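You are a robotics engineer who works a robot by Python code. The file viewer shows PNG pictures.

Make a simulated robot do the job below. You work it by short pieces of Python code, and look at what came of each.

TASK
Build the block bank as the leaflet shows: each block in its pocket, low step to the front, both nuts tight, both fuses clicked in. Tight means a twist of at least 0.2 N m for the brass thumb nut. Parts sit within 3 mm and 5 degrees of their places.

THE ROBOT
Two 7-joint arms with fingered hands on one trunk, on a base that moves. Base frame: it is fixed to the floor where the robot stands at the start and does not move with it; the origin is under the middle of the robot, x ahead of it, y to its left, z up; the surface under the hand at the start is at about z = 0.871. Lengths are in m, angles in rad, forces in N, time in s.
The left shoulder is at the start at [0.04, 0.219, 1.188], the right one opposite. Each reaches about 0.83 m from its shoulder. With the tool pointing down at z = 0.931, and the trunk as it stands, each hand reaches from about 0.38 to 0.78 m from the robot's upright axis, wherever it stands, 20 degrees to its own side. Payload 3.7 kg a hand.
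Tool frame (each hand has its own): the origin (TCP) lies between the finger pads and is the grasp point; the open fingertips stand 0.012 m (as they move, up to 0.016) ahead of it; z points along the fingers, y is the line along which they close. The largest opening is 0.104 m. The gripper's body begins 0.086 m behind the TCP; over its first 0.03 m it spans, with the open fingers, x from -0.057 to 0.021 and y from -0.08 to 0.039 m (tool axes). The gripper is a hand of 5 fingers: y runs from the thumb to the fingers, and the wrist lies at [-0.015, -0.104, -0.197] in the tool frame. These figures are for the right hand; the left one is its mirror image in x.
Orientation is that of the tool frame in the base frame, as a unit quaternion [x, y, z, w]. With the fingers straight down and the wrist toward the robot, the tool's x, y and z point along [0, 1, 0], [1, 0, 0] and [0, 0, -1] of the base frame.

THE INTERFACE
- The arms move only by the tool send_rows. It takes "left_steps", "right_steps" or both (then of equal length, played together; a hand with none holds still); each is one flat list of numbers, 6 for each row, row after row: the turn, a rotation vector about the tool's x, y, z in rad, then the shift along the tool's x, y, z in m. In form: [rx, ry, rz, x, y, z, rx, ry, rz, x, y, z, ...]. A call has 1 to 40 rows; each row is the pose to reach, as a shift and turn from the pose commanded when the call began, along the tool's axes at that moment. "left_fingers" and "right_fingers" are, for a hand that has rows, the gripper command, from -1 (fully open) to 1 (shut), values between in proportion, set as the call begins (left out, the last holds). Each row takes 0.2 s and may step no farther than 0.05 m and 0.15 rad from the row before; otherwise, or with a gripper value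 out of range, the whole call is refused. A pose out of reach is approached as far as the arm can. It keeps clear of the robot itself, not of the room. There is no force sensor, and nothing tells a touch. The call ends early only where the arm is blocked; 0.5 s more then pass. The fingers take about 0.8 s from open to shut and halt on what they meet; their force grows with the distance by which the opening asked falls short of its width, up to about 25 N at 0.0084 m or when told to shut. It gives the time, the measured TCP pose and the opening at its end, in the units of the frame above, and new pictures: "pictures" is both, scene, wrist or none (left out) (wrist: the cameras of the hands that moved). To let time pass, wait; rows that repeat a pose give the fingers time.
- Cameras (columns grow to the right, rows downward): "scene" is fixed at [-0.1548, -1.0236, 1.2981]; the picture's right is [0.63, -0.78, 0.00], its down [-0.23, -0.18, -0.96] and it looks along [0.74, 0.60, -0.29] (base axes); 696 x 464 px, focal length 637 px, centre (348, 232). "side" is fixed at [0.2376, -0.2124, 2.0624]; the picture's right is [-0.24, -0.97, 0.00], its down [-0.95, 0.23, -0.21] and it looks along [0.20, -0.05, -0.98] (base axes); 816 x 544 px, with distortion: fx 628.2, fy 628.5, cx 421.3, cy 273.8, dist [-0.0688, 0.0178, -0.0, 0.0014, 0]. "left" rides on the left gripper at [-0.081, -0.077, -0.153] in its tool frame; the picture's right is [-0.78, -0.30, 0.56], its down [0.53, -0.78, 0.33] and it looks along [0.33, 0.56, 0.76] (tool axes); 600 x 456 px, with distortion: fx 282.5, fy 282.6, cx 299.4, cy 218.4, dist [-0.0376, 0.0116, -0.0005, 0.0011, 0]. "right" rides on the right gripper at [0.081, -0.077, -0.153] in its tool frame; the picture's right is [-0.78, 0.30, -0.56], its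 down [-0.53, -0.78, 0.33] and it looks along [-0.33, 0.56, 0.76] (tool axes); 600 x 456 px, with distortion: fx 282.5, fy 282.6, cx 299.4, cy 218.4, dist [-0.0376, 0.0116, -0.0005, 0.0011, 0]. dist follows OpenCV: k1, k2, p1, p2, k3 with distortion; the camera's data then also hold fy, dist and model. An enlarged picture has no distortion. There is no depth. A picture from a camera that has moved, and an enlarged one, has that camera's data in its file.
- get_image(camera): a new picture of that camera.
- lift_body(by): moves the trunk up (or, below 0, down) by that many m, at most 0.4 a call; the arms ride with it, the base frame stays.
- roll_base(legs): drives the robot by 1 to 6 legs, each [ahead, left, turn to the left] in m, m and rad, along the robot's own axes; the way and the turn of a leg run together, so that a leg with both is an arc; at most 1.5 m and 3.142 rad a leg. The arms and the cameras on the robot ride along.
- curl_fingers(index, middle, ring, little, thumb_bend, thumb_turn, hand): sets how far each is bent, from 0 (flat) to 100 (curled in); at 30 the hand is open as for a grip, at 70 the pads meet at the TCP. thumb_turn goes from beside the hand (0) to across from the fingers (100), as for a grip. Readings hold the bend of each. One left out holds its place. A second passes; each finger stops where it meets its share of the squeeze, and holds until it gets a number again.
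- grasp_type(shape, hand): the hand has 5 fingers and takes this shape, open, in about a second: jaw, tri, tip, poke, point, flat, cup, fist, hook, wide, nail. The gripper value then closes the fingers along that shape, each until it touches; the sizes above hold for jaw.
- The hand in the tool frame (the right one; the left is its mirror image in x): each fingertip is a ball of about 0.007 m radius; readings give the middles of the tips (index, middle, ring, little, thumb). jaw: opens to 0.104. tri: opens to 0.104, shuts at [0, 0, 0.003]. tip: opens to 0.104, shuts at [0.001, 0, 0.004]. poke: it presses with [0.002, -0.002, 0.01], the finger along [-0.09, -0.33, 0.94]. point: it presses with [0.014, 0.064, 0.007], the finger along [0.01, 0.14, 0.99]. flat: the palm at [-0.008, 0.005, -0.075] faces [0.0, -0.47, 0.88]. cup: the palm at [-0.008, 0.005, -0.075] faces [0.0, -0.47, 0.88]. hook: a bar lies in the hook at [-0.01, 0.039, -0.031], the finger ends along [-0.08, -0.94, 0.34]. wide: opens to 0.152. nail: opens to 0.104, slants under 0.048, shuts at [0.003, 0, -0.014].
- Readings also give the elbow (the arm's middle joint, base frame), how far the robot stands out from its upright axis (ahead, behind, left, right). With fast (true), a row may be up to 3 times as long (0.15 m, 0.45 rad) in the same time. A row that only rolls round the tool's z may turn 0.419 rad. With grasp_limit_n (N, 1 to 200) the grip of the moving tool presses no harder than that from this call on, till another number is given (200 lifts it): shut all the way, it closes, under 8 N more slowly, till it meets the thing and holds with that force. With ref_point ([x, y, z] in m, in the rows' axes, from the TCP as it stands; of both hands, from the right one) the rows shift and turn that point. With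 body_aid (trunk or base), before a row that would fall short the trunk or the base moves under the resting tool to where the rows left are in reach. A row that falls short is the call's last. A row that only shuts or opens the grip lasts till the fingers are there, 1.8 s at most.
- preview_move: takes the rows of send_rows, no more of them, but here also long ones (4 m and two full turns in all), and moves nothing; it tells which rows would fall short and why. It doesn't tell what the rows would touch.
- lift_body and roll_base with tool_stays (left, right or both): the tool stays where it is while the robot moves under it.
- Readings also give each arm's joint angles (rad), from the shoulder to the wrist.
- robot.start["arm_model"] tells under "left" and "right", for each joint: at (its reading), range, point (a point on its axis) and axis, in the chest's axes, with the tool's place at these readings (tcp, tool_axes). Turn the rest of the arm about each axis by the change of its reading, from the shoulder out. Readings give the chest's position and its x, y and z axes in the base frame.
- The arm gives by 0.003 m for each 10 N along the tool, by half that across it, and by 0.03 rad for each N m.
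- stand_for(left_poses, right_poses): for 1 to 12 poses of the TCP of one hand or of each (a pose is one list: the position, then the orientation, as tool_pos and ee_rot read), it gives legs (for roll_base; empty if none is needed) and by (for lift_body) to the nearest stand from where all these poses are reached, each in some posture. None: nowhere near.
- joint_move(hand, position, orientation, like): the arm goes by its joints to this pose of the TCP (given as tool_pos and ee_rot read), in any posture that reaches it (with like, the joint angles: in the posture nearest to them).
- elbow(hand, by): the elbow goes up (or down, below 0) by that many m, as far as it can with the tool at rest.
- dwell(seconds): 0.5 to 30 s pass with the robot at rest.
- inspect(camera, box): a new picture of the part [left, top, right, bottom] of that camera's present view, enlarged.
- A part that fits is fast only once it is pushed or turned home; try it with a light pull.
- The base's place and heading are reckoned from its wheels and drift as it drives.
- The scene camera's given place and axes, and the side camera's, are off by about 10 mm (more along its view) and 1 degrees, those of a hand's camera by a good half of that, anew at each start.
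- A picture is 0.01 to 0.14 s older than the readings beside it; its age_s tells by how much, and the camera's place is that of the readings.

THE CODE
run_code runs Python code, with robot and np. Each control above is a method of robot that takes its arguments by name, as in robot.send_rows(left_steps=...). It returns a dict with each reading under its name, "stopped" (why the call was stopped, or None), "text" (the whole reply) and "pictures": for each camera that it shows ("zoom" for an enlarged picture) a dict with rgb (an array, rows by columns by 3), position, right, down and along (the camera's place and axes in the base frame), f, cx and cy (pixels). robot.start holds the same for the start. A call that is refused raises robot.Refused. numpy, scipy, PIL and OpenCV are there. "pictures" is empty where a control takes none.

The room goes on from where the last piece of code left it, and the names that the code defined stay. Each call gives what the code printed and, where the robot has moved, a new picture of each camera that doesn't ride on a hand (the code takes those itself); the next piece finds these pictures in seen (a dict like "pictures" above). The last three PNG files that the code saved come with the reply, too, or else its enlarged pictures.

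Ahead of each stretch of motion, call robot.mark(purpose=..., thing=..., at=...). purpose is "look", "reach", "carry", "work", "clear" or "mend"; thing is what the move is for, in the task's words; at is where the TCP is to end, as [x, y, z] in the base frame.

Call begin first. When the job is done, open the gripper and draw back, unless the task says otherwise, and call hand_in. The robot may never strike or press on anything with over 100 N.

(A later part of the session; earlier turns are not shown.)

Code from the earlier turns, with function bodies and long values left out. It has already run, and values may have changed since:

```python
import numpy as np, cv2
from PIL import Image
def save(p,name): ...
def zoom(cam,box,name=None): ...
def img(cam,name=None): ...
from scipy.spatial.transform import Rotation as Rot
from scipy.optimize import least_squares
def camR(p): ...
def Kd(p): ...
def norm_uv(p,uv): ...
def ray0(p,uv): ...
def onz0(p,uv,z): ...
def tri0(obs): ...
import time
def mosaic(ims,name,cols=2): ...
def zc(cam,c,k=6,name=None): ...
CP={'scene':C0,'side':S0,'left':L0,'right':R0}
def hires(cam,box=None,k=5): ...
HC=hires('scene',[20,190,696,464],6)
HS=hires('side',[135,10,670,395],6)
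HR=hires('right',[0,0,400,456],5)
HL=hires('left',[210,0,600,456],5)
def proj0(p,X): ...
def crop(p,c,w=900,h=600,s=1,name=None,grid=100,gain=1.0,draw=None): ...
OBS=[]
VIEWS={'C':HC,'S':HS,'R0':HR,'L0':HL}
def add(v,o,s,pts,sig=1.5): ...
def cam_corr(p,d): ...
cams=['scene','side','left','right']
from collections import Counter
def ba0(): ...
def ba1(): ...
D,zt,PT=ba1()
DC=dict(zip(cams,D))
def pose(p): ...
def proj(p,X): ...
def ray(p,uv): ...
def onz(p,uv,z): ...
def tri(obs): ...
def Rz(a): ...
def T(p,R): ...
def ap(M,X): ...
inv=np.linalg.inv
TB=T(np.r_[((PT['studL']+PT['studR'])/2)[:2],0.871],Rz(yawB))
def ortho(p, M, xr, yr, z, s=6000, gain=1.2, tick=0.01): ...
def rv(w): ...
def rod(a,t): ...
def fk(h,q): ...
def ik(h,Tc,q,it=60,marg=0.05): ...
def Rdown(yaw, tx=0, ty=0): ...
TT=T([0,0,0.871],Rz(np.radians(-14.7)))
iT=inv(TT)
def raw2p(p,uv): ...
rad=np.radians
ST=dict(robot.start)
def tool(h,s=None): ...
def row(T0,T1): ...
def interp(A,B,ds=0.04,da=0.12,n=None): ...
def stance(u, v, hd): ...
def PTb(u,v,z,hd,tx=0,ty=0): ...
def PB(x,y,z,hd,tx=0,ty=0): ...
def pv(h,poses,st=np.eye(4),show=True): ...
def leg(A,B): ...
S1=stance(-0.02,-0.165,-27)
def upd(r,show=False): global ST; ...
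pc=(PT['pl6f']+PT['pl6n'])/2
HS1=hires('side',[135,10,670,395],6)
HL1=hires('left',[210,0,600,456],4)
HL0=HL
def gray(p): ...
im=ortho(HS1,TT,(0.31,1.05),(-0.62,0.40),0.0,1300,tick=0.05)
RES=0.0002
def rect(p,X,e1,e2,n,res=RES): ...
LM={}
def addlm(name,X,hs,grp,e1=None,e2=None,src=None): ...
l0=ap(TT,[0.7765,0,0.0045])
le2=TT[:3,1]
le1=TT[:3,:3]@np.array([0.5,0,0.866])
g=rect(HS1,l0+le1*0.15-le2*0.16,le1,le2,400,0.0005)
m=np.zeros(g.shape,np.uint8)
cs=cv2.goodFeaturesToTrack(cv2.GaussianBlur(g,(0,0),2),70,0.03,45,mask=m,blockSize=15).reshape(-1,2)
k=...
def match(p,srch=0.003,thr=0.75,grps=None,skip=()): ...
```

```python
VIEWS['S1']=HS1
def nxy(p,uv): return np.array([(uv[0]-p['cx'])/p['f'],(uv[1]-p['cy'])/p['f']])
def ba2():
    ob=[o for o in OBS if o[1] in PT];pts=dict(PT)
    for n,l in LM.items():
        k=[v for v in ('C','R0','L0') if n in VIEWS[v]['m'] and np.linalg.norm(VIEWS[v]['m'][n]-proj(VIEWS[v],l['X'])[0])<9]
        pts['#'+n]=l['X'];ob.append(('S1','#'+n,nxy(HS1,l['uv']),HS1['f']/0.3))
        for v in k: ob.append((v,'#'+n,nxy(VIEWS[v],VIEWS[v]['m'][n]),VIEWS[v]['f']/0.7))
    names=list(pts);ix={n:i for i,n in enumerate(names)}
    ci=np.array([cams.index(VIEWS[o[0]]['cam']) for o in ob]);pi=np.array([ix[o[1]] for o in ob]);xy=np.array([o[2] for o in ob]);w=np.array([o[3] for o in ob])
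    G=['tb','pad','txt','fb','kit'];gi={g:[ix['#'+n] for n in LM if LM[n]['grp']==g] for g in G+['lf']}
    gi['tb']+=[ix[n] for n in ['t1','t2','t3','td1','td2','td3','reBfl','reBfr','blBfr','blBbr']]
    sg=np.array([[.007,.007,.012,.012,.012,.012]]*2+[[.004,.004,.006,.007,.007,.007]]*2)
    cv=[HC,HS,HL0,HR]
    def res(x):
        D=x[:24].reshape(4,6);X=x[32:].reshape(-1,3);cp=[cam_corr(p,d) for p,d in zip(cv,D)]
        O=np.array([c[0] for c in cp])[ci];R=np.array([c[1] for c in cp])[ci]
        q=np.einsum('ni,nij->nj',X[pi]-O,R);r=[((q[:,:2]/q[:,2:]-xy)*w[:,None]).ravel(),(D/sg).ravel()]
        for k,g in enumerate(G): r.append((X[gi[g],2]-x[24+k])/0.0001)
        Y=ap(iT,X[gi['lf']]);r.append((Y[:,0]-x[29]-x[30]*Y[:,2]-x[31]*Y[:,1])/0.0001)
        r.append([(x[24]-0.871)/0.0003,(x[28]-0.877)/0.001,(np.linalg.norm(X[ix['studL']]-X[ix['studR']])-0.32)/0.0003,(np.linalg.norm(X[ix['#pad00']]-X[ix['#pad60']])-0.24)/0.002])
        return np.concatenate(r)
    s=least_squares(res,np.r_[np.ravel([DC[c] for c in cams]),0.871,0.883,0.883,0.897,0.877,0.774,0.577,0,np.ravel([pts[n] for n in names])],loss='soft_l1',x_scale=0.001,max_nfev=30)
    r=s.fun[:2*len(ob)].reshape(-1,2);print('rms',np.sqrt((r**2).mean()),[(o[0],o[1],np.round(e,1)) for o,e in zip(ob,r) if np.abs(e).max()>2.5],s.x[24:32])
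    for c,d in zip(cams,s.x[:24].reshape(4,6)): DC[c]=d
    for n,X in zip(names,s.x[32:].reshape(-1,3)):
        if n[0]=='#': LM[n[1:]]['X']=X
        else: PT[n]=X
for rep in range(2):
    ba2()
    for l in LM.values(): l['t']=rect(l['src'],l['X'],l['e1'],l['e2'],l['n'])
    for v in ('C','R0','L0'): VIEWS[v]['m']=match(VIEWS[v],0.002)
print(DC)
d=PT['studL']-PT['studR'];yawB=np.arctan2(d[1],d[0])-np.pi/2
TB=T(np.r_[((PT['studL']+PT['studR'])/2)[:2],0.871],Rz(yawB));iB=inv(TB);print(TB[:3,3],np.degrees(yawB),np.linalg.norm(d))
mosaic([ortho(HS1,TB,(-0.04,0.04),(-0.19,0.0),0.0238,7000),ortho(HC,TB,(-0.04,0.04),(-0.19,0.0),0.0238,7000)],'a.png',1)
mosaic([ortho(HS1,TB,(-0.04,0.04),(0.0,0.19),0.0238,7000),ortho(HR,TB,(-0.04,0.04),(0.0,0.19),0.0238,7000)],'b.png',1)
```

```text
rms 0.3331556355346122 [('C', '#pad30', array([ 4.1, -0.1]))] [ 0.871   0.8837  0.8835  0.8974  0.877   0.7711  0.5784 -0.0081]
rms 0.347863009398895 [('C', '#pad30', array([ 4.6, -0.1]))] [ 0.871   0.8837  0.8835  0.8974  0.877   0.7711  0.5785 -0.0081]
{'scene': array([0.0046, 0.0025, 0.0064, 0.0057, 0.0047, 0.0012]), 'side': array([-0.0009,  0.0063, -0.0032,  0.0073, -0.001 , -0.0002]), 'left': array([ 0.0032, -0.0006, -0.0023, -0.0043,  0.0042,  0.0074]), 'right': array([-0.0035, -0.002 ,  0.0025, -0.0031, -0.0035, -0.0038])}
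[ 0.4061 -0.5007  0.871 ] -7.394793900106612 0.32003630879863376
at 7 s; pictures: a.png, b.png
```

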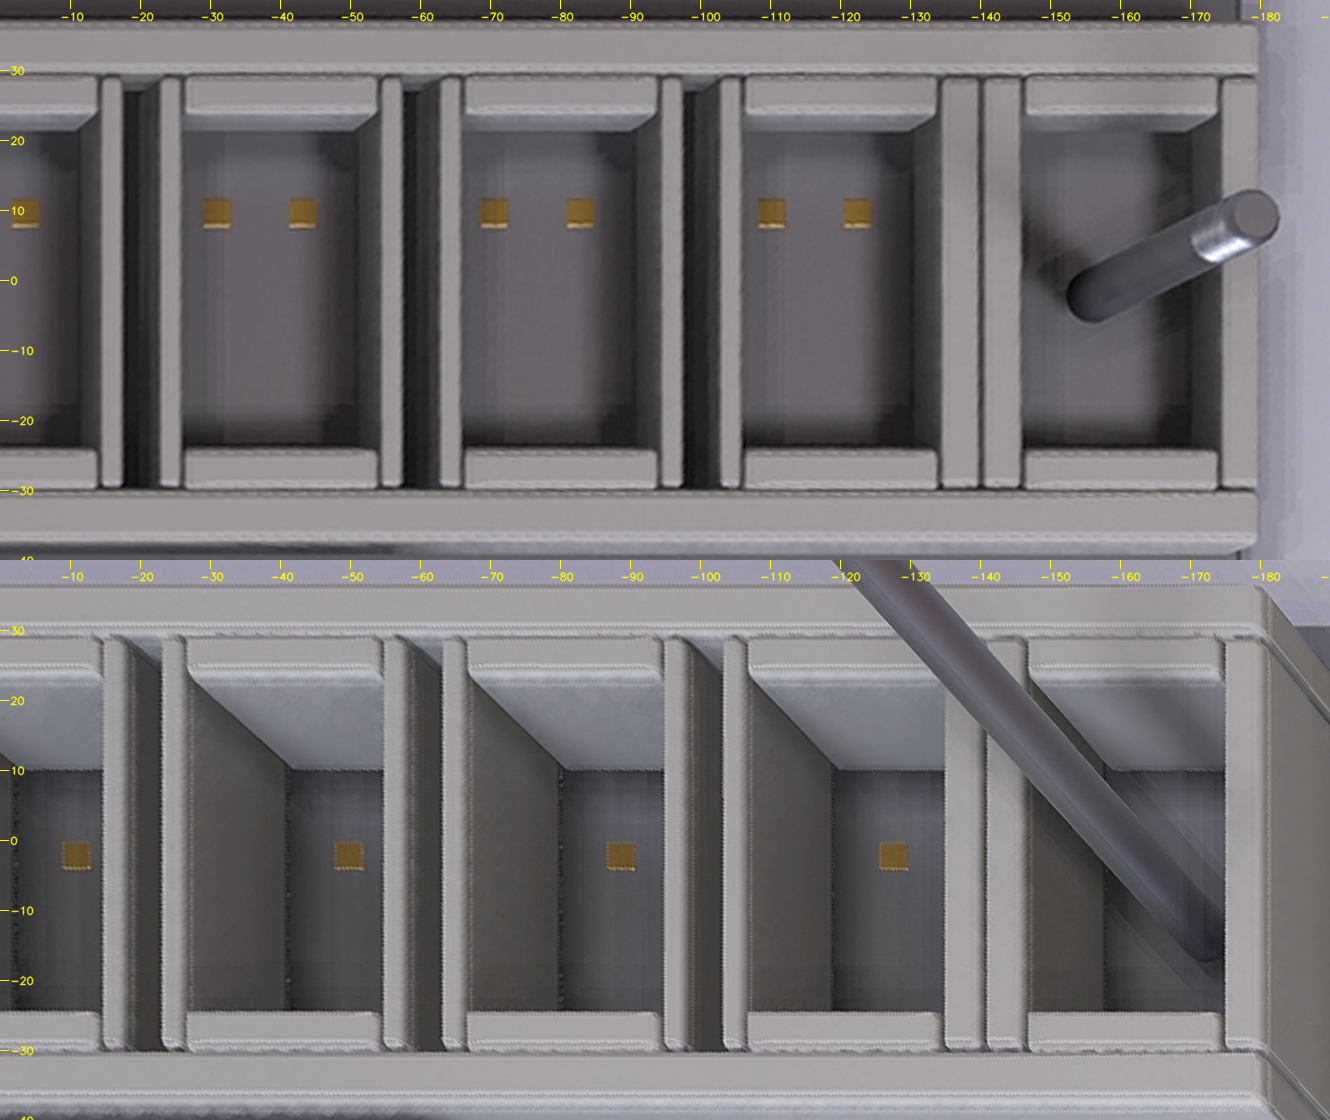

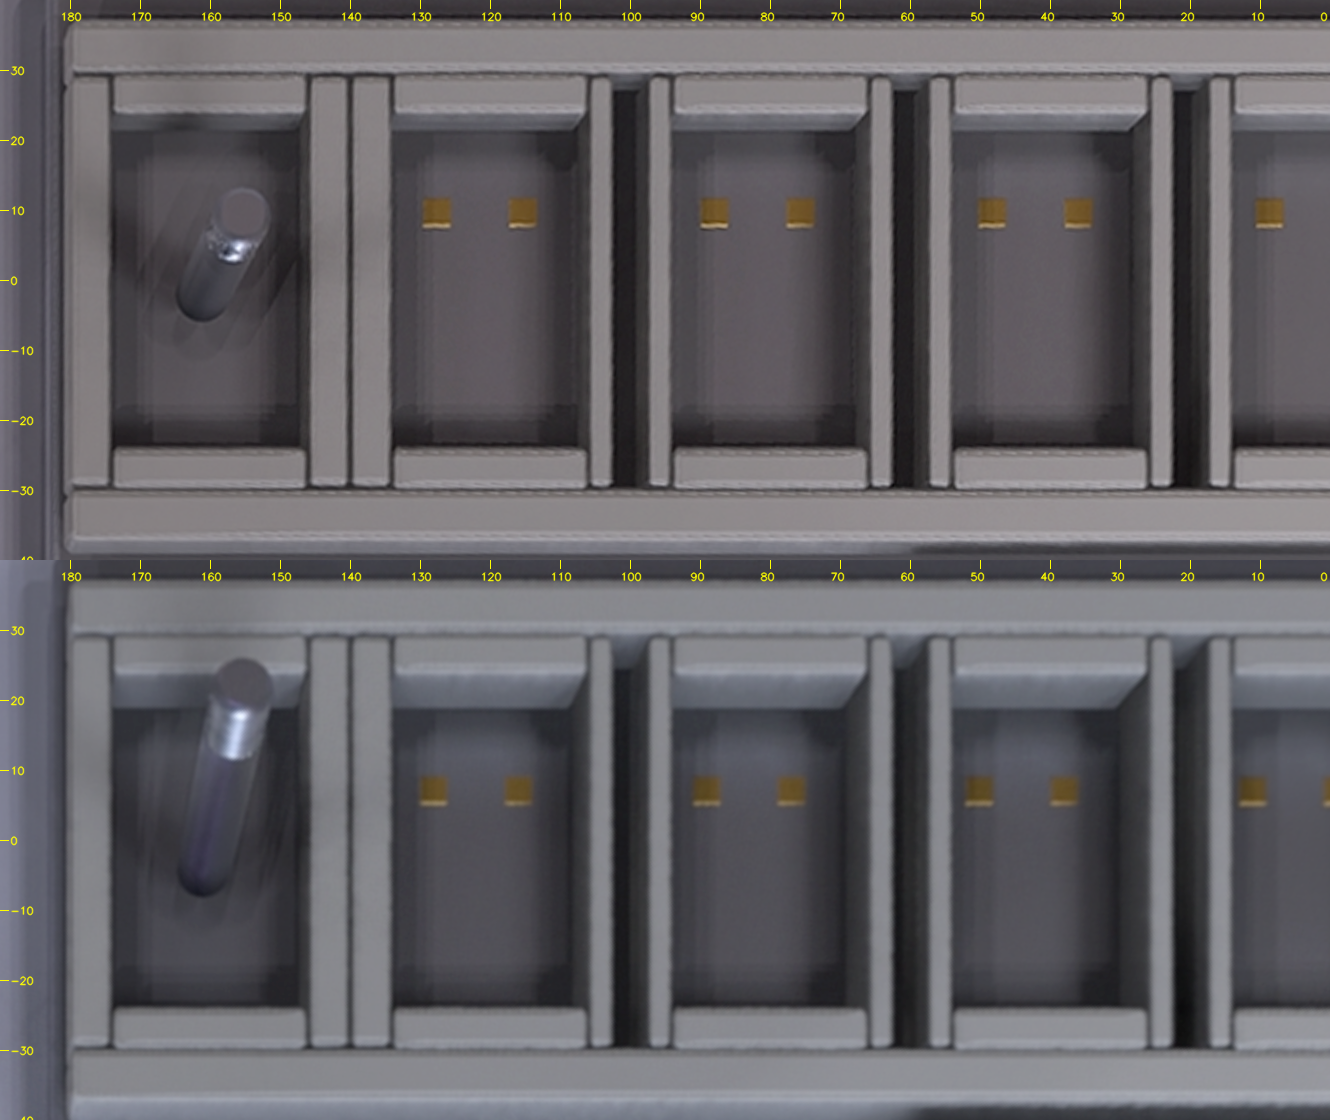

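```python
def prism(prof,w):
    # profile in x-z (counter-clockwise), width w in y -> edges (p0,p1,n1,n2)
    E=[];n=len(prof);P=np.array(prof,float);N=[]
    for i in range(n):
        d=P[(i+1)%n]-P[i];N.append(np.array([d[1],0,-d[0]])/np.linalg.norm(d))
    for i in range(n):
        a,b=P[i],P[(i+1)%n]
        for s in(-1,1): E.append((np.array([a[0],s*w/2,a[1]]),np.array([b[0],s*w/2,b[1]]),N[i],np.array([0,s,0.])))
        E.append((np.array([a[0],-w/2,a[1]]),np.array([a[0],w/2,a[1]]),N[i],N[i-1]))
    return E
def m_box(d): 
    l,w,h=d;return dict(E=prism([(-l/2,0),(l/2,0),(l/2,h),(-l/2,h)],w),B=[((-l/2,-w/2,0),(l/2,w/2,h))])
def m_block(d):
    l,w,h1,h2,h3,xs,xt=d
    return dict(E=prism([(-l/2,0),(l/2,0),(l/2,h3),(xt,h3),(xt,h2),(xs,h2),(xs,h1),(-l/2,h1)],w),B=[((-l/2,-w/2,0),(l/2,w/2,h1)),((xs,-w/2,0),(l/2,w/2,h2)),((xt,-w/2,0),(l/2,w/2,h3))])
DIM=dict(plate=np.array([0.058,0.004,0.036]),block=np.array([0.046,0.027,0.032,0.038,0.064,-0.010,0.017]),spacer=np.array([0.045,0.027,0.042]),bar=np.array([0.018,0.35,0.008]))
MK=dict(plate=m_box,block=m_block,spacer=m_box,bar=m_box)
BOD={}
def body(n,kind,M): BOD[n]=dict(kind=kind,T=M)
def model(kind): return MK[kind](DIM[kind])
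p6=ap(iT,(PT['pl6f']+PT['pl6n'])/2)
for k in range(6): body(f'pl{6-k}','plate',TT@T([p6[0],p6[1]+0.036*k,0.006],np.eye(3)))
for c in ['ye','gr','pu','wh','re']:
    s1,s2=PT[c+'S1'],PT[c+'S2'];y=np.arctan2(*(s1-s2)[[1,0]])-np.pi/2+(np.pi if c=='wh' else 0)
    body(c,'block',T(np.r_[((s1+s2)/2)[:2],0.871],Rz(y))@T([-0.0092,0,0],np.eye(3)))
body('bl','block',TT@T([0.8387,-0.4285,0],Rz(rad(-85.5))));body('or','block',TT@T([0.7398,-0.0298,0],Rz(rad(-36)))@T([-0.0092,0,0],np.eye(3)))
for c,(a,b) in dict(spA=('spA1','spA4'),spB=('spB1','spB2')).items(): body(c,'spacer',T(np.r_[PT[c][:2],0.877],Rz(np.arctan2(*(PT[a]-PT[b])[[1,0]]))))
d=PT['barL']-PT['barR'];ey=d/np.linalg.norm(d);ex=np.cross(ey,[0,0,1]);ex/=np.linalg.norm(ex)
body('bar','bar',T((PT['barL']+PT['barR'])/2,np.c_[ex,ey,np.cross(ex,ey)])@T([0,0,-0.008],np.eye(3)));print(np.linalg.norm(d))
def occl(o,X,skip=()):
    occ=np.zeros(len(X),bool)
    L=[(b['T'],model(b['kind'])['B']) for n,b in BOD.items() if n not in skip]+[(TB,[((-0.037,-0.18,0),(0.037,0.18,0.0236)),((-0.078,-0.06,0),(-0.052,0.06,0.026))])]
    for M,B in L:
        Mi=inv(M);oo=ap(Mi,o);XX=ap(Mi,X);d=oo-XX;d[np.abs(d)<1e-9]=1e-9
        for lo,hi in B:
            t0=(np.array(lo)+3e-4-XX)/d;t1=(np.array(hi)-3e-4-XX)/d
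            a=np.minimum(t0,t1).max(1);b=np.maximum(t0,t1).min(1);occ|=(a<b)&(b>0)&(a<1)
    return occ
def samples(p,n,step=0.002,ends=0.0012):
    b=BOD[n];m=model(b['kind']);o,R=pose(p);oo=ap(inv(b['T']),o);S=[]
    for k,(a,c,n1,n2) in enumerate(m['E']):
        v=oo-(a+c)/2;v/=np.linalg.norm(v);f1,f2=v@n1,v@n2
        if max(f1,f2)<0.02: continue
        L=np.linalg.norm(c-a)
        if L<2*ends+0.0005: continue
        for t in np.linspace(ends/L,1-ends/L,max(2,min(30,int(L/step)))): S.append((k,t,float(min(f1,f2)<0.02)))
    S=np.array(S);X=ap(b['T'],spts(m,S)[0]);ok=~occl(o,X)&(((X-o)@R[:,2])>0.03)
    uv=proj(p,X);H,W=p['rgb'].shape[:2];ok&=(uv[:,0]>12)&(uv[:,1]>12)&(uv[:,0]<W-12)&(uv[:,1]<H-12)
    return S[ok]
def spts(m,S):
    A=np.array([e[0] for e in m['E']])[S[:,0].astype(int)];C=np.array([e[1] for e in m['E']])[S[:,0].astype(int)]
    return A+(C-A)*S[:,1:2],(C-A)/np.linalg.norm(C-A,axis=1)[:,None]
def lab(p):
    if 'lab' not in p: p['lab']=cv2.GaussianBlur(cv2.cvtColor(p['rgb'],cv2.COLOR_RGB2LAB).astype(np.float32),(0,0),0.8)*np.array([1,1.8,1.8],np.float32)
    return p['lab']
def edges(p,n,srch,test=None,thr=3.0):
    S=samples(p,n)
    if len(S)==0: return None
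    b=BOD[n];X,Dv=spts(model(b['kind']),S);X=ap(b['T'],X);uv=proj(p,X);t=proj(p,X+1e-4*Dv@b['T'][:3,:3].T)-uv;t/=np.linalg.norm(t,axis=1)[:,None]+1e-12;nr=np.c_[-t[:,1],t[:,0]]
    o,R=pose(p);ppm=p['f']/((X-o)@R[:,2]).mean();r=int(max(3,srch*ppm))+2;s=np.arange(-r-4,r+5)
    pr=0
    for a in(-3,-1.5,0,1.5,3):
        g=(uv[:,None]+s[None,:,None]*nr[:,None]+a*t[:,None]).astype(np.float32);pr=pr+cv2.remap(lab(p),g[...,0],g[...,1],cv2.INTER_LINEAR)/5
    G=np.linalg.norm(pr[:,2:]-pr[:,:-2],axis=2)/2;ss=s[1:-1]
    pk=np.zeros_like(G,bool);pk[:,1:-1]=(G[:,1:-1]>=G[:,:-2])&(G[:,1:-1]>G[:,2:]);pk&=np.abs(ss)<=r
    if test is not None:
        tt=test(pr[...,0],pr[...,1]/1.8-128,pr[...,2]/1.8-128);l=np.roll(tt,3,1)[:,1:-1];rr=np.roll(tt,-3,1)[:,1:-1]
        pk&=np.where(S[:,2:3]>0,l|rr,l&rr)
    sc=np.sqrt(G)*pk*np.exp(-0.5*(ss/(0.9*r))**2);j=sc.argmax(1).clip(1,G.shape[1]-2);I=np.arange(len(j));ok=(sc[I,j]>0)&(G[I,j]>thr)
    dj=0.5*(G[I,j-1]-G[I,j+1])/(G[I,j-1]-2*G[I,j]+G[I,j+1]-1e-9)
    q=uv+nr*(ss[j]+dj.clip(-1,1))[:,None]
    return dict(p=p,n=n,S=S[ok],q=q[ok],nr=nr[ok],ppm=ppm,w=np.where(S[ok,2]>0,1,0.6))
def dT(d): return T(d[:3],rv(d[3:]))
def fit(views,free=None,vfree=(),static=(),dims=(),srch=(0.002,0.001,0.0006),test=None,vsig=(0.003,0.01),show=False,psr=None):
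    # free: {body: 6 sigmas in body frame}
    free=free or {};T0={n:BOD[n]['T'].copy() for n in free};V0=[T(*pose(p)) for p in vfree];D0={k:DIM[k].copy() for k in dims}
    nb=6*len(free);nv=6*len(vfree);x=np.zeros(nb+nv+sum(len(D0[k]) for k in dims))
    sg=np.r_[np.ravel([free[n] for n in free]),np.tile([vsig[0]]*3+[vsig[1]]*3,len(vfree)),np.full(len(x)-nb-nv,0.002)]
    def setx(x):
        x=x*sg
        for i,n in enumerate(free): BOD[n]['T']=T0[n]@dT(x[6*i:6*i+6])
        for i,p in enumerate(vfree): M=V0[i]@dT(x[nb+6*i:nb+6*i+6]);p['P'],p['R']=M[:3,3],M[:3,:3]
        k0=nb+nv
        for k in dims: DIM[k]=D0[k]+x[k0:k0+len(D0[k])];k0+=len(D0[k])
    for it,sr in enumerate(srch):
        E=[edges(p,n,sr,(test or {}).get(n)) for p in views for n in list(free)+(list(static) if any(p is q for q in vfree) else [])];E=[e for e in E if e is not None and len(e['S'])]
        for p in vfree: p['m']=match(p,max(sr*1.5,0.0015),skip=SKIP)
        PM=[(p,np.array([LM[n]['X'] for n in p['m']]),np.array(list(p['m'].values())),np.array([0.3 if LM[n]['grp']=='lf' else 1 for n in p['m']])) for p in vfree if p['m']]
        s0=max(sr/4,0.00015)
        def res(x,split=False):
            setx(x);r=[];ms={k:model(k) for k in set(BOD[e['n']]['kind'] for e in E)}
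            for e in E:
                b=BOD[e['n']];X=ap(b['T'],spts(ms[b['kind']],e['S'])[0]);r.append(((proj(e['p'],X)-e['q'])*e['nr']).sum(1)/e['ppm']/s0)
            if split: return r
            r=[np.sign(v)*np.sqrt(np.log1p(v*v))*e['w']*0.5 for v,e in zip(r,E)]
            for p,X,q,w in PM:
                o,R=pose(p);v=((proj(p,X)-q)*(((X-o)@R[:,2])/p['f']/s0)[:,None]);r.append((np.sign(v)*np.sqrt(np.log1p(v*v))*w[:,None]*1.5).ravel())
            return np.concatenate(r+[x])
        s=least_squares(res,x,max_nfev=25,diff_step=None);x=s.x;setx(x)
    rr=res(x,True)
    for e,v in zip(E,rr): e['in']=np.abs(v*s0)<0.0003;e['p'].setdefault('E',{})[e['n']]=e
    if show:
        print(' '.join(f"{e['p']['cam']}/{e['n']}:{e['in'].sum()}/{len(e['in'])}" for e in E))
        for p,X,q,w in PM:
            o,R=pose(p);v=np.linalg.norm(proj(p,X)-q,axis=1)*((X-o)@R[:,2])/p['f'];print(p['cam'],'marks',len(v),'med mm',np.round(np.median(v)*1000,2))
    C=np.linalg.inv(s.jac.T@s.jac);return np.sqrt(np.diag(C))*sg
SKIP=set()
def wire(p,names,marks=True,extra=None):
    def dr(im,f):
        for n in names:
            S=samples(p,n,0.0012,0.0001)
            if len(S)==0: continue
            for u in f(proj(p,ap(BOD[n]['T'],spts(model(BOD[n]['kind']),S)[0]))): cv2.circle(im,(int(u[0]*8),int(u[1]*8)),6,(255,255,0) if n!='ye' else (255,0,255),-1,cv2.LINE_AA,3)
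        if extra is not None:
            for u in f(proj(p,extra)): cv2.circle(im,(int(u[0]*8),int(u[1]*8)),7,(255,0,0),-1,cv2.LINE_AA,3)
    return dr
def show(p,X,names,size=0.1,px=600,extra=None,name=None,asp=1.0,gain=1.3):
    o,R=pose(p);w=size*p['f']/((np.array(X)-o)@R[:,2])
    return crop(p,proj(p,X)[0],w,w*asp,round(px/w,3),name,draw=wire(p,names,extra=extra),gain=gain)
teal=lambda L,a,b:(a<-6)
PL=[f'pl{k}' for k in range(1,7)];BL=['gr','wh','re','bl','ye','pu','or']
FL=[0.002,0.002,0.0001,0.0005,0.0005,0.03]
VV=[HC,HS1,HR,HL0]
t0=time.time()
fit(VV,{n:[0.002,0.002,0.0002,0.02,0.002,0.02] for n in PL},dims=['plate'],test={n:teal for n in PL},show=True,srch=(0.0012,0.0008,0.0005));print(DIM['plate'],time.time()-t0)
def rep(n,F):
    M=inv(F)@BOD[n]['T'];print(n,np.round(M[:3,3]*1000,2),np.round(Rot.from_matrix(M[:3,:3]).as_euler('xyz',degrees=True),2))
for n in PL: rep(n,TT)
fit(VV,{n:FL for n in BL},dims=['block'],show=True);print(DIM['block'],time.time()-t0)
for n in BL: rep(n,TT)
fit(VV,{n:FL for n in ['spA','spB']},dims=['spacer'],show=True);print(DIM['spacer'])
for n in ['spA','spB']: rep(n,TT)
mosaic([show(HC,BOD['pl5']['T'][:3,3]+[0,0,0.02],PL,0.13),show(HL0,BOD['pl5']['T'][:3,3]+[0,0,0.02],PL,0.13),show(HC,BOD['re']['T'][:3,3]+[0,0,0.03],BL,0.09),show(HS1,BOD['or']['T'][:3,3]+[0,0,0.03],BL,0.09)],'a.png')
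```

```text
0.32020312372619286
scene/pl1:56/62 scene/pl2:50/89 scene/pl3:47/84 scene/pl4:48/80 scene/pl5:52/80 scene/pl6:62/91 side/pl3:49/64 side/pl4:54/74 side/pl5:52/66 side/pl6:90/127 right/pl3:5/5 right/pl4:35/50 right/pl5:58/60 right/pl6:70/74 left/pl1:31/32 left/pl2:32/35 left/pl3:56/63 left/pl4:81/87 left/pl5:79/82 left/pl6:83/112
[0.0575 0.0035 0.0359] 13.31172251701355
pl1 [510.73 297.03   6.07] [ 0.1  -0.01  0.59]
pl2 [510.91 260.76   6.04] [-0.65 -0.04 -0.43]
pl3 [511.25 225.57   6.03] [ 1.02 -0.03 -0.02]
pl4 [511.24 188.74   5.99] [-0.3   0.05  0.32]
pl5 [511.47 152.8    6.  ] [-0.15  0.03  0.32]
pl6 [511.81 117.5    5.93] [ 0.89 -0.02  0.31]
scene/gr:168/213 scene/wh:194/237 scene/re:218/235 scene/bl:191/208 scene/ye:142/220 scene/pu:195/236 scene/or:188/222 side/gr:163/226 side/wh:101/176 side/re:187/244 side/bl:194/234 side/ye:179/237 side/pu:191/227 side/or:163/232 right/gr:193/222 right/wh:136/235 right/re:1/25 right/bl:10/57 right/ye:71/84 right/pu:35/36 right/or:153/220 left/gr:177/214 left/wh:37/44 left/ye:170/229 left/pu:213/232 left/or:88/100
[ 0.0459  0.0268  0.0329  0.0384  0.0639 -0.011   0.0167] 32.20995116233826
gr [701.09 136.98   0.04] [ 0.01 -0.   19.83]
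wh [632.55 -29.06   0.  ] [ -0.     0.   113.18]
re [ 913.04 -550.63   -0.02] [ 0.01 -0.   -9.  ]
bl [ 838.96 -428.75   -0.  ] [ -0.01  -0.01 -85.37]
ye [884.32 180.76   0.05] [ 0.01  0.   -1.04]
pu [684.78 237.56   0.11] [ 0.    0.   11.44]
or [732.35 -24.94   0.03] [  0.    -0.01 -36.13]
scene/spA:120/141 scene/spB:122/160 side/spA:137/161 side/spB:125/156 right/spA:84/115 right/spB:136/165
[0.0457 0.0267 0.0418]
spA [526.5  -81.84   6.13] [-0.   -0.   31.66]
spB [436.16 -94.89   6.07] [-0.02 -0.   75.78]
at 7 s; pictures: a.png
```

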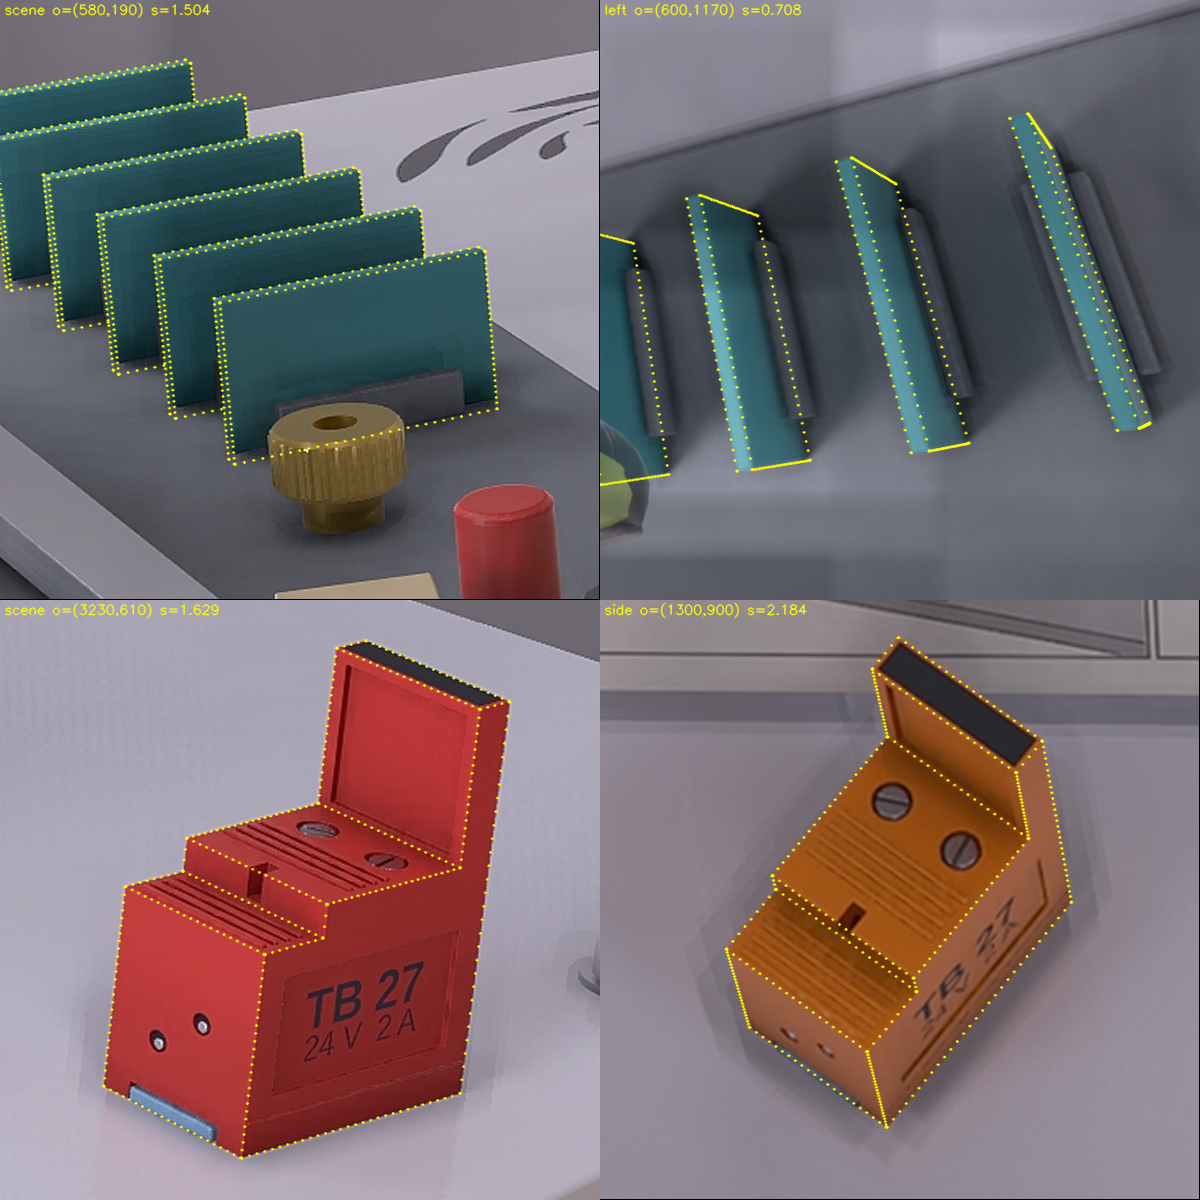

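```python
def Tnom(p): return T(np.array(p['position']),camR(p))
HV=[]   # (hand, stance, nominal cam pose, solved pose)
GK={0:np.zeros(3)};CUR=1
def Gm(g): return T([g[0],g[1],0],Rz(g[2]))
def lg(M): return np.r_[M[:3,3],Rot.from_matrix(M[:3,:3]).as_rotvec()]
DH={h:DC[h].copy() for h in('left','right')}
HV.append(('left',0,Tnom(HL0),T(*pose(HL0))));HV.append(('right',0,Tnom(HR),T(*pose(HR))))
def calib(show=True):
    ks=sorted(set(v[1] for v in HV))
    def res(x):
        r=[x[:12]/np.tile([.004,.004,.005,.007,.007,.007],2)]
        for h,k,N,S in HV:
            i=12+3*ks.index(k);d=x[:6] if h=='left' else x[6:12]
            M=Gm(x[i:i+3])@N@dT(d);X=np.array([0,0,0.19]);e=np.r_[ap(M,X)-ap(S,X),Rot.from_matrix(M[:3,:3]@S[:3,:3].T).as_rotvec()]
            r.append(e/np.array([.0005]*3+[.003]*3))
        r.append(x[12:15]/0.003);return np.concatenate(r)
    s=least_squares(res,np.r_[DH['left'],DH['right'],np.ravel([GK.get(k,np.zeros(3)) for k in ks])],x_scale=0.001)
    DH['left'],DH['right']=s.x[:6],s.x[6:12]
    for i,k in enumerate(ks): GK[k]=s.x[12+3*i:15+3*i]
    if show:
        print('dL',DH['left'],'dR',DH['right'],'G',GK[ks[-1]]);print((s.fun[12:-3].reshape(-1,6)*[.5,.5,.5,3,3,3])[-6:].round(2))
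def seed(p):
    M=Gm(GK[CUR])@Tnom(p)@dT(DH[p['cam']]);p['P'],p['R']=M[:3,3],M[:3,:3];return p
def keep(p): HV.append((p['cam'],CUR,Tnom(p),T(*pose(p))));calib()
HL1['P'],HL1['R']=pose(HL0)
fit([HL1],vfree=[HL1],static=PL+['gr','ye','pu'],srch=(0.004,0.002,0.001,0.0006),show=True,test={n:teal for n in PL})
keep(HL1)
def W(h): return Gm(GK[CUR])@tool(h)
def send(paths,fing={},**kw):
    # paths: {hand: list of world poses}
    a={};n=max(len(v) for v in paths.values())
    for h,Ps in paths.items():
        T0=CMD.get(h) if CMD.get(h) is not None else tool(h);Gi=inv(Gm(GK[CUR]));Ps=[Gi@P for P in Ps];Ps=Ps+[Ps[-1]]*(n-len(Ps))
        a[h+'_steps']=[float(x) for P in Ps for x in row(T0,P)]
        if h in fing: a[h+'_fingers']=float(fing[h])
        a['_'+h]=Ps[-1]
    ends={h:a.pop('_'+h) for h in paths}
    r=upd(robot.send_rows(**a,**kw))
    for h in paths:
        CMD[h]=None if r.get('stopped') else ends[h]
        e=tool(h);print(h,'t',ST['t'],'meas-cmd mm',np.round((e[:3,3]-ends[h][:3,3])*1000,2),'mrad',np.round(Rot.from_matrix(e[:3,:3]@ends[h][:3,:3].T).as_rotvec()*1000,1),'gap',ST[h+'_finger_gap'])
    if r.get('stopped'): print(r['text'])
    return r
CMD={}
def cur(h): return Gm(GK[CUR])@(CMD[h] if CMD.get(h) is not None else tool(h))
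def spline(Ps,v=0.035,w=0.11,blend=0.03,v0=0.012,v1=0.008):
    # rounded path through poses, with ease in and out
    D=[Ps[0]]
    for A,B in zip(Ps[:-1],Ps[1:]): D+=interp(A,B,0.002,0.008)
    X=np.array([d[:3,3] for d in D]);Q=Rot.from_matrix([d[:3,:3] for d in D]).as_quat()
    for i in range(1,len(Q)):
        if Q[i]@Q[i-1]<0: Q[i]*=-1
    Y=np.c_[X,Q];m=int(blend/0.002/2)
    if m>0 and len(Y)>2*m+2:
        Z=np.r_[2*Y[0]-Y[m:0:-1],Y,2*Y[-1]-Y[-2:-m-2:-1]];k=np.ones(2*m+1)/(2*m+1);Y=np.array([np.convolve(Z[:,j],k,'valid') for j in range(7)]).T
    Rr=Rot.from_quat(Y[:,3:]);ds=np.maximum(np.linalg.norm(np.diff(Y[:,:3],axis=0),axis=1),(Rr[:-1].inv()*Rr[1:]).magnitude()*v/w)+1e-9;s=np.r_[0,np.cumsum(ds)]
    sp=np.minimum(v,np.minimum(np.sqrt(v0**2+2*0.008*s),np.sqrt(v1**2+2*0.006*(s[-1]-s))));t=np.r_[0,np.cumsum(ds/((sp[1:]+sp[:-1])/2))]
    n=max(1,int(np.ceil(t[-1])));tt=np.linspace(0,t[-1],n+1)[1:];O=np.array([np.interp(tt,t,Y[:,j]) for j in range(7)]).T
    return [T(o[:3],Rot.from_quat(o[3:]).as_matrix()) for o in O]
def up(P,dz): Q=P.copy();Q[2,3]+=dz;return Q
def gv(gap): return 1-2*gap/0.104
def mark(pu,th,P): robot.mark(purpose=pu,thing=th,at=[round(float(x),4) for x in (inv(Gm(GK[CUR]))@P)[:3,3]])
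def plgrip(n): 
    p=ap(iT,ap(BOD[n]['T'],[0,0,0.026]));return PTb(p[0],p[1],0.035,-89.8)
Pg=plgrip('pl6');mark('reach','separator plate',Pg)
path=spline([cur('left'),up(Pg,0.05),up(Pg,0.028)]);print(len(path))
send({'left':path},{'left':gv(0.018)})
print(ST['left_fingertips'],ST['left_bend'],ST['left_joint angles'],ST['left_elbow'])
H1=seed(hires('left',None,3));
fit([H1],vfree=[H1],static=PL+['gr','wh','or','spA','spB'],srch=(0.005,0.003,0.0015,0.0007),show=True,test={n:teal for n in PL},vsig=(0.005,0.01))
crop(H1,(950,700),1900,1450,0.55,'a.png',draw=wire(H1,PL+['gr','wh','or','spA','spB']))
zc('scene',(135,220),4,'b.png')
```

```text
left/pl1:29/31 left/pl2:36/50 left/pl3:65/75 left/pl4:91/97 left/pl5:91/95 left/pl6:94/118 left/gr:172/213 left/ye:170/227 left/pu:186/216
left marks 8 med mm 0.08
dL [ 0.0031 -0.0005 -0.0023 -0.0039  0.0034  0.0062] dR [-0.0035 -0.0019  0.0025 -0.0022 -0.0034 -0.0034] G [-0.0029  0.005   0.0164]
[[ 0.02  0.05  0.09 -0.16 -1.14  0.54]
 [-0.02 -0.05  0.04  0.34 -0.82 -0.23]
 [-0.   -0.   -0.08 -0.47  0.02 -0.  ]]
20
left t 11.8 meas-cmd mm [ 0.38  0.08 -0.9 ] mrad [ 1.2 -6.2  0.7] gap 0.0181
[[-0.0088, 0.0162, 0.0036], [0.0101, 0.0162, 0.0037], [0.0247, -0.0064, -0.0559], [0.0355, -0.0079, -0.0621], [0.0005, -0.0164, 0.0019]] [63.0, 63.0, 95.0, 96.0, 63.0, 100.0] [-0.166, 1.147, 0.473, 1.557, 1.749, -1.62, -1.208] [0.3145, 0.1955, 1.064]
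left/pl3:45/89 left/pl4:68/112 left/pl5:103/114 left/pl6:61/81 left/gr:139/165 left/wh:6/20 left/or:1/8 left/spA:102/145 left/spB:107/133
left marks 48 med mm 0.12
at 12 s; pictures: scene, side, a.png, b.png
```

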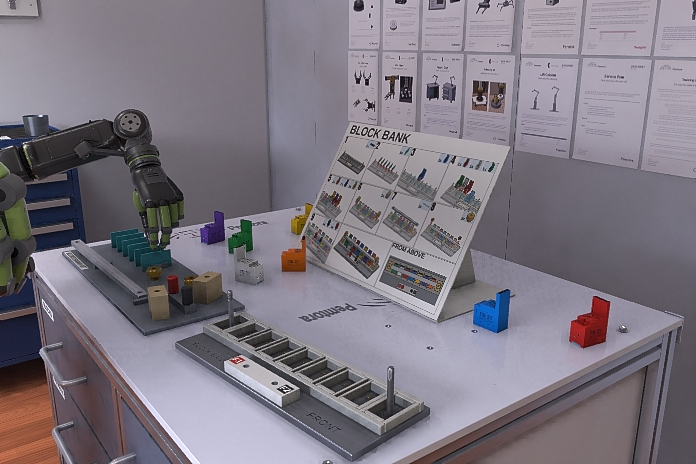

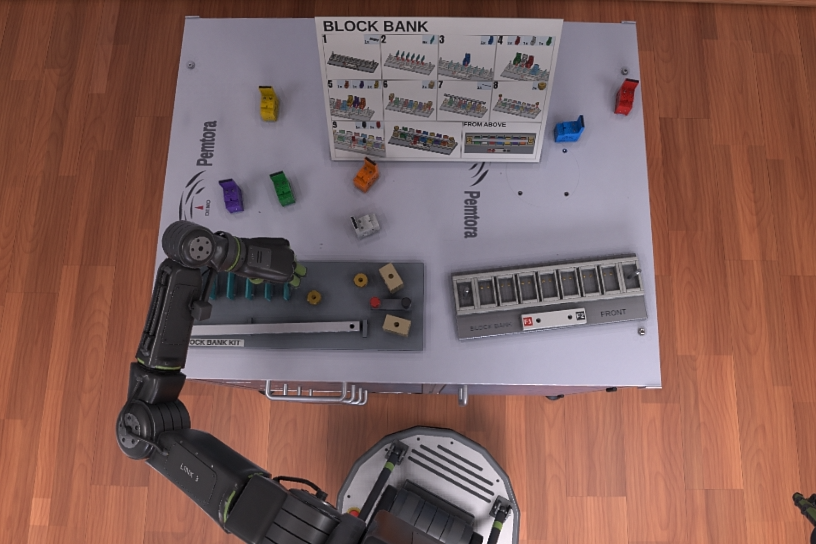

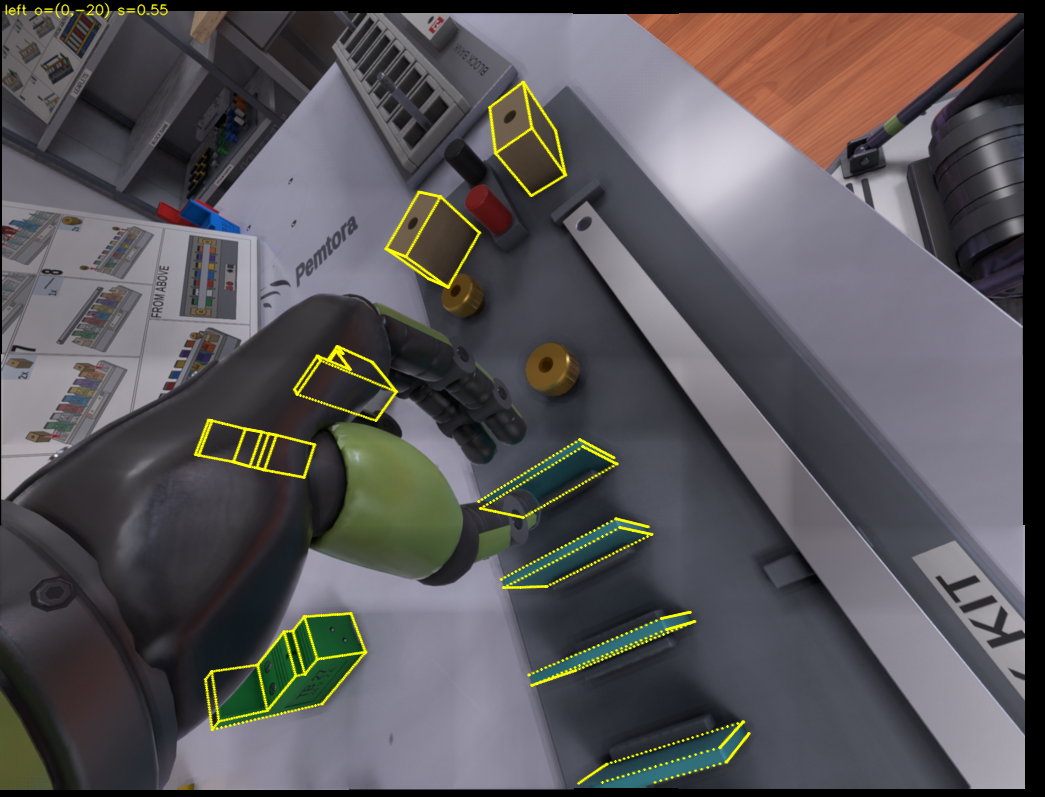

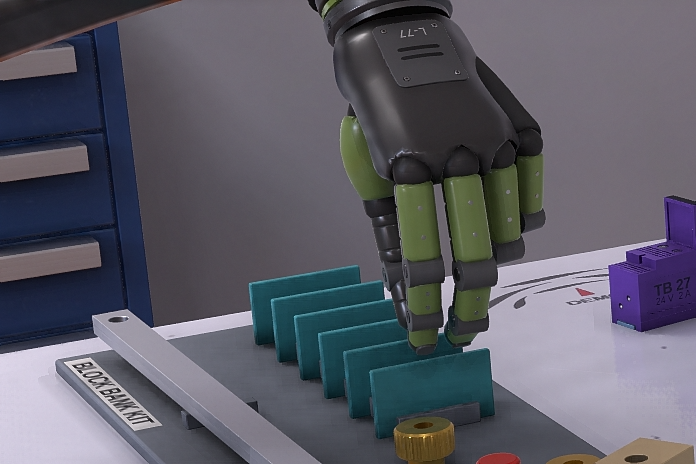

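```python
keep(H1)
def toolW(p):  # world tool pose from a placed hand picture
    h=p['cam'];return T(*pose(p))@inv(dT(DH[h]))@inv(Tnom(p))@p.get('tool',tool(h))
print(lg(inv(Pg)@toolW(H1))*1000, lg(inv(Pg)@W('left'))*1000)
def balls(p,M,h,idx=(0,1,4),r=0.007):
    o,R=pose(p);out=[]
    for i in idx:
        c=ap(M,ST[h+'_fingertips'][i]);d=(c-o)/np.linalg.norm(c-o);e1=np.cross(d,[0,0,1]);e1/=np.linalg.norm(e1);e2=np.cross(d,e1)
        out+=[c+r*(np.cos(a)*e1+np.sin(a)*e2) for a in np.linspace(0,6.28,24)]
    return np.array(out)
def zat(cam,X,k=6):
    p=CP[cam] if cam in('scene','side') else seed(dict(img(cam),cam=cam))
    o,R=pose(p);K,d=Kd(p);uv=cv2.projectPoints(((np.array(X)-o)@R).reshape(1,3),np.zeros(3),np.zeros(3),K,d)[0].ravel()
    z=zc(cam,uv,k)
    return z if cam in('scene','side') else seed(z)
M=toolW(H1);zC=zat('scene',M[:3,3]);zS=zat('side',M[:3,3])
mosaic([show(H1,M[:3,3],[],0.1,extra=balls(H1,M,'left'),gain=1.6),show(zC,M[:3,3],[],0.11,extra=balls(zC,M,'left'),gain=1.6),show(zS,M[:3,3],[],0.13,extra=balls(zS,M,'left'),gain=1.6)],'a.png')
```

```text
dL [ 0.0038 -0.0005 -0.003  -0.0036  0.0033  0.0061] dR [-0.0032 -0.0011  0.0024 -0.0024 -0.0033 -0.0033] G [-0.0023  0.0059  0.0162]
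[[-0.    0.02  0.31 -0.27 -1.41  0.66]
 [-0.01 -0.04  0.04  0.29 -0.77 -0.24]
 [-0.    0.03  0.15 -0.59 -0.24 -0.27]
 [ 0.   -0.03 -0.45  0.55 -0.34  0.15]]
[  0.6824  -1.1576 -27.5271   2.1735   5.4848  -0.3678] [  0.6886  -1.1347 -27.1      2.7873   5.6771  -0.512 ]
at 12 s; pictures: a.png
```

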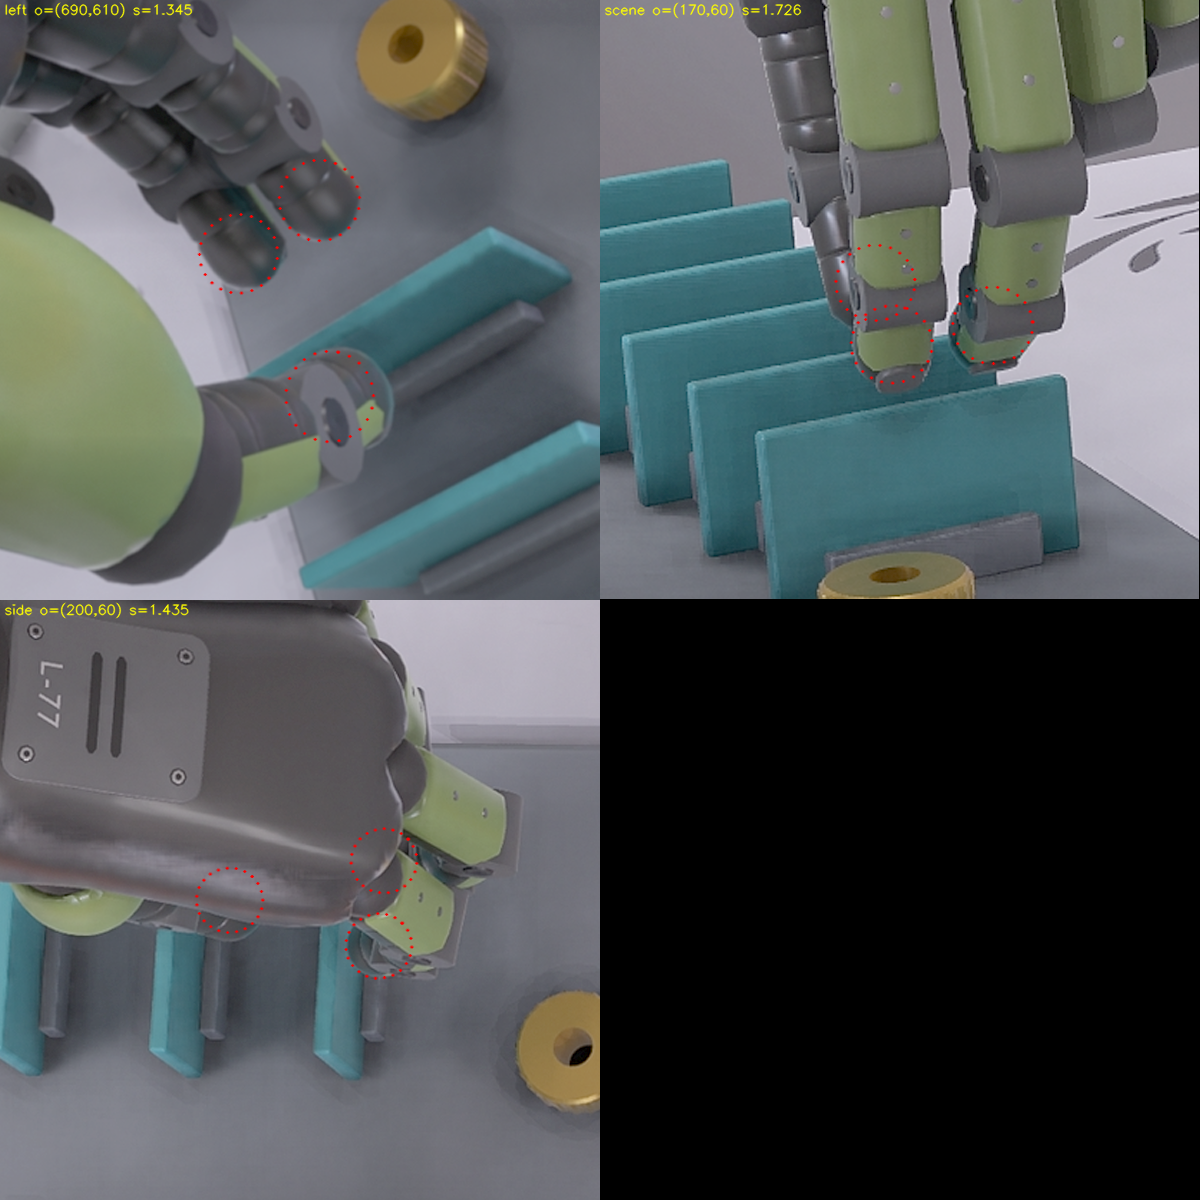

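```python
def goto(h,Ps,fing=None,**kw):
    sk={k:kw.pop(k) for k in('v','w','blend','v0','v1') if k in kw}
    return send({h:spline([cur(h)]+Ps,**sk)},{} if fing is None else {h:fing},**kw)
def grip(h,g=1,**kw): return send({h:[cur(h)]},{h:g},**kw)
goto('left',[up(Pg,0.0006)@T([-0.0004,0.0003,0],np.eye(3))])
grip('left',1,grasp_limit_n=15)
print(ST['left_fingertips'],ST['left_bend'])
def look(h,X,static=(),k=5,k2=3,free=None,test=None,side=True,ctx=True):
    H=seed(hires(h,None,k2));H['tool']=tool(h);return H
H2=look('left',None);zC=zat('scene',Pg[:3,3]);zS=zat('side',Pg[:3,3])
tt={n:teal for n in PL}
fit([H2],vfree=[H2],static=PL[:5]+['gr','spA','spB'],srch=(0.002,0.001,0.0006),show=True,test=tt);keep(H2)
fit([H2,zC,zS],{'pl6':[0.002,0.002,0.002,0.05,0.02,0.03]},srch=(0.002,0.001,0.0006),show=True,test=tt)
rep('pl6',TT);rep('pl6',toolW(H2))
M=toolW(H2)
mosaic([show(p,M[:3,3],['pl6'],0.1,extra=balls(p,M,'left'),gain=1.6) for p in(H2,zC)],'a.png')
```

```text
left t 13.5 meas-cmd mm [ 0.63 -0.61 -0.3 ] mrad [ 1.2 -6.2  0.5] gap 0.0181
left t 14.6 meas-cmd mm [-0.07 -0.21  0.7 ] mrad [ 1.2 -6.2  0.5] gap 0.0001
[[-0.0079, 0.0068, 0.004], [0.009, 0.0052, 0.0043], [0.0247, -0.0064, -0.0559], [0.0355, -0.0079, -0.0621], [0.0001, -0.0088, 0.0026]] [70.0, 70.0, 95.0, 96.0, 70.0, 100.0]
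left/pl3:7/25 left/pl4:73/120 left/pl5:100/110 left/gr:96/112 left/spA:109/141 left/spB:102/135
left marks 46 med mm 0.12
dL [ 0.0039 -0.0004 -0.0032 -0.0038  0.0034  0.0062] dR [-0.0031 -0.0008  0.0023 -0.0024 -0.0033 -0.0033] G [-0.0021  0.0063  0.0159]
[[-0.01  0.01  0.35 -0.15 -1.15  0.69]
 [-0.01 -0.04  0.04  0.29 -0.76 -0.25]
 [ 0.    0.04  0.19 -0.46  0.01 -0.64]
 [ 0.1   0.43 -0.4   0.76 -0.53 -0.22]
 [-0.1  -0.47 -0.14 -0.67  0.6   0.7 ]]
left/pl6:62/74 scene/pl6:41/79 side/pl6:37/60
pl6 [511.67 116.63   6.54] [-4.07 -0.75  0.39]
pl6 [-0.06  0.76 29.93] [175.72   0.4   -0.22]
at 15 s; pictures: scene, side, a.png
```

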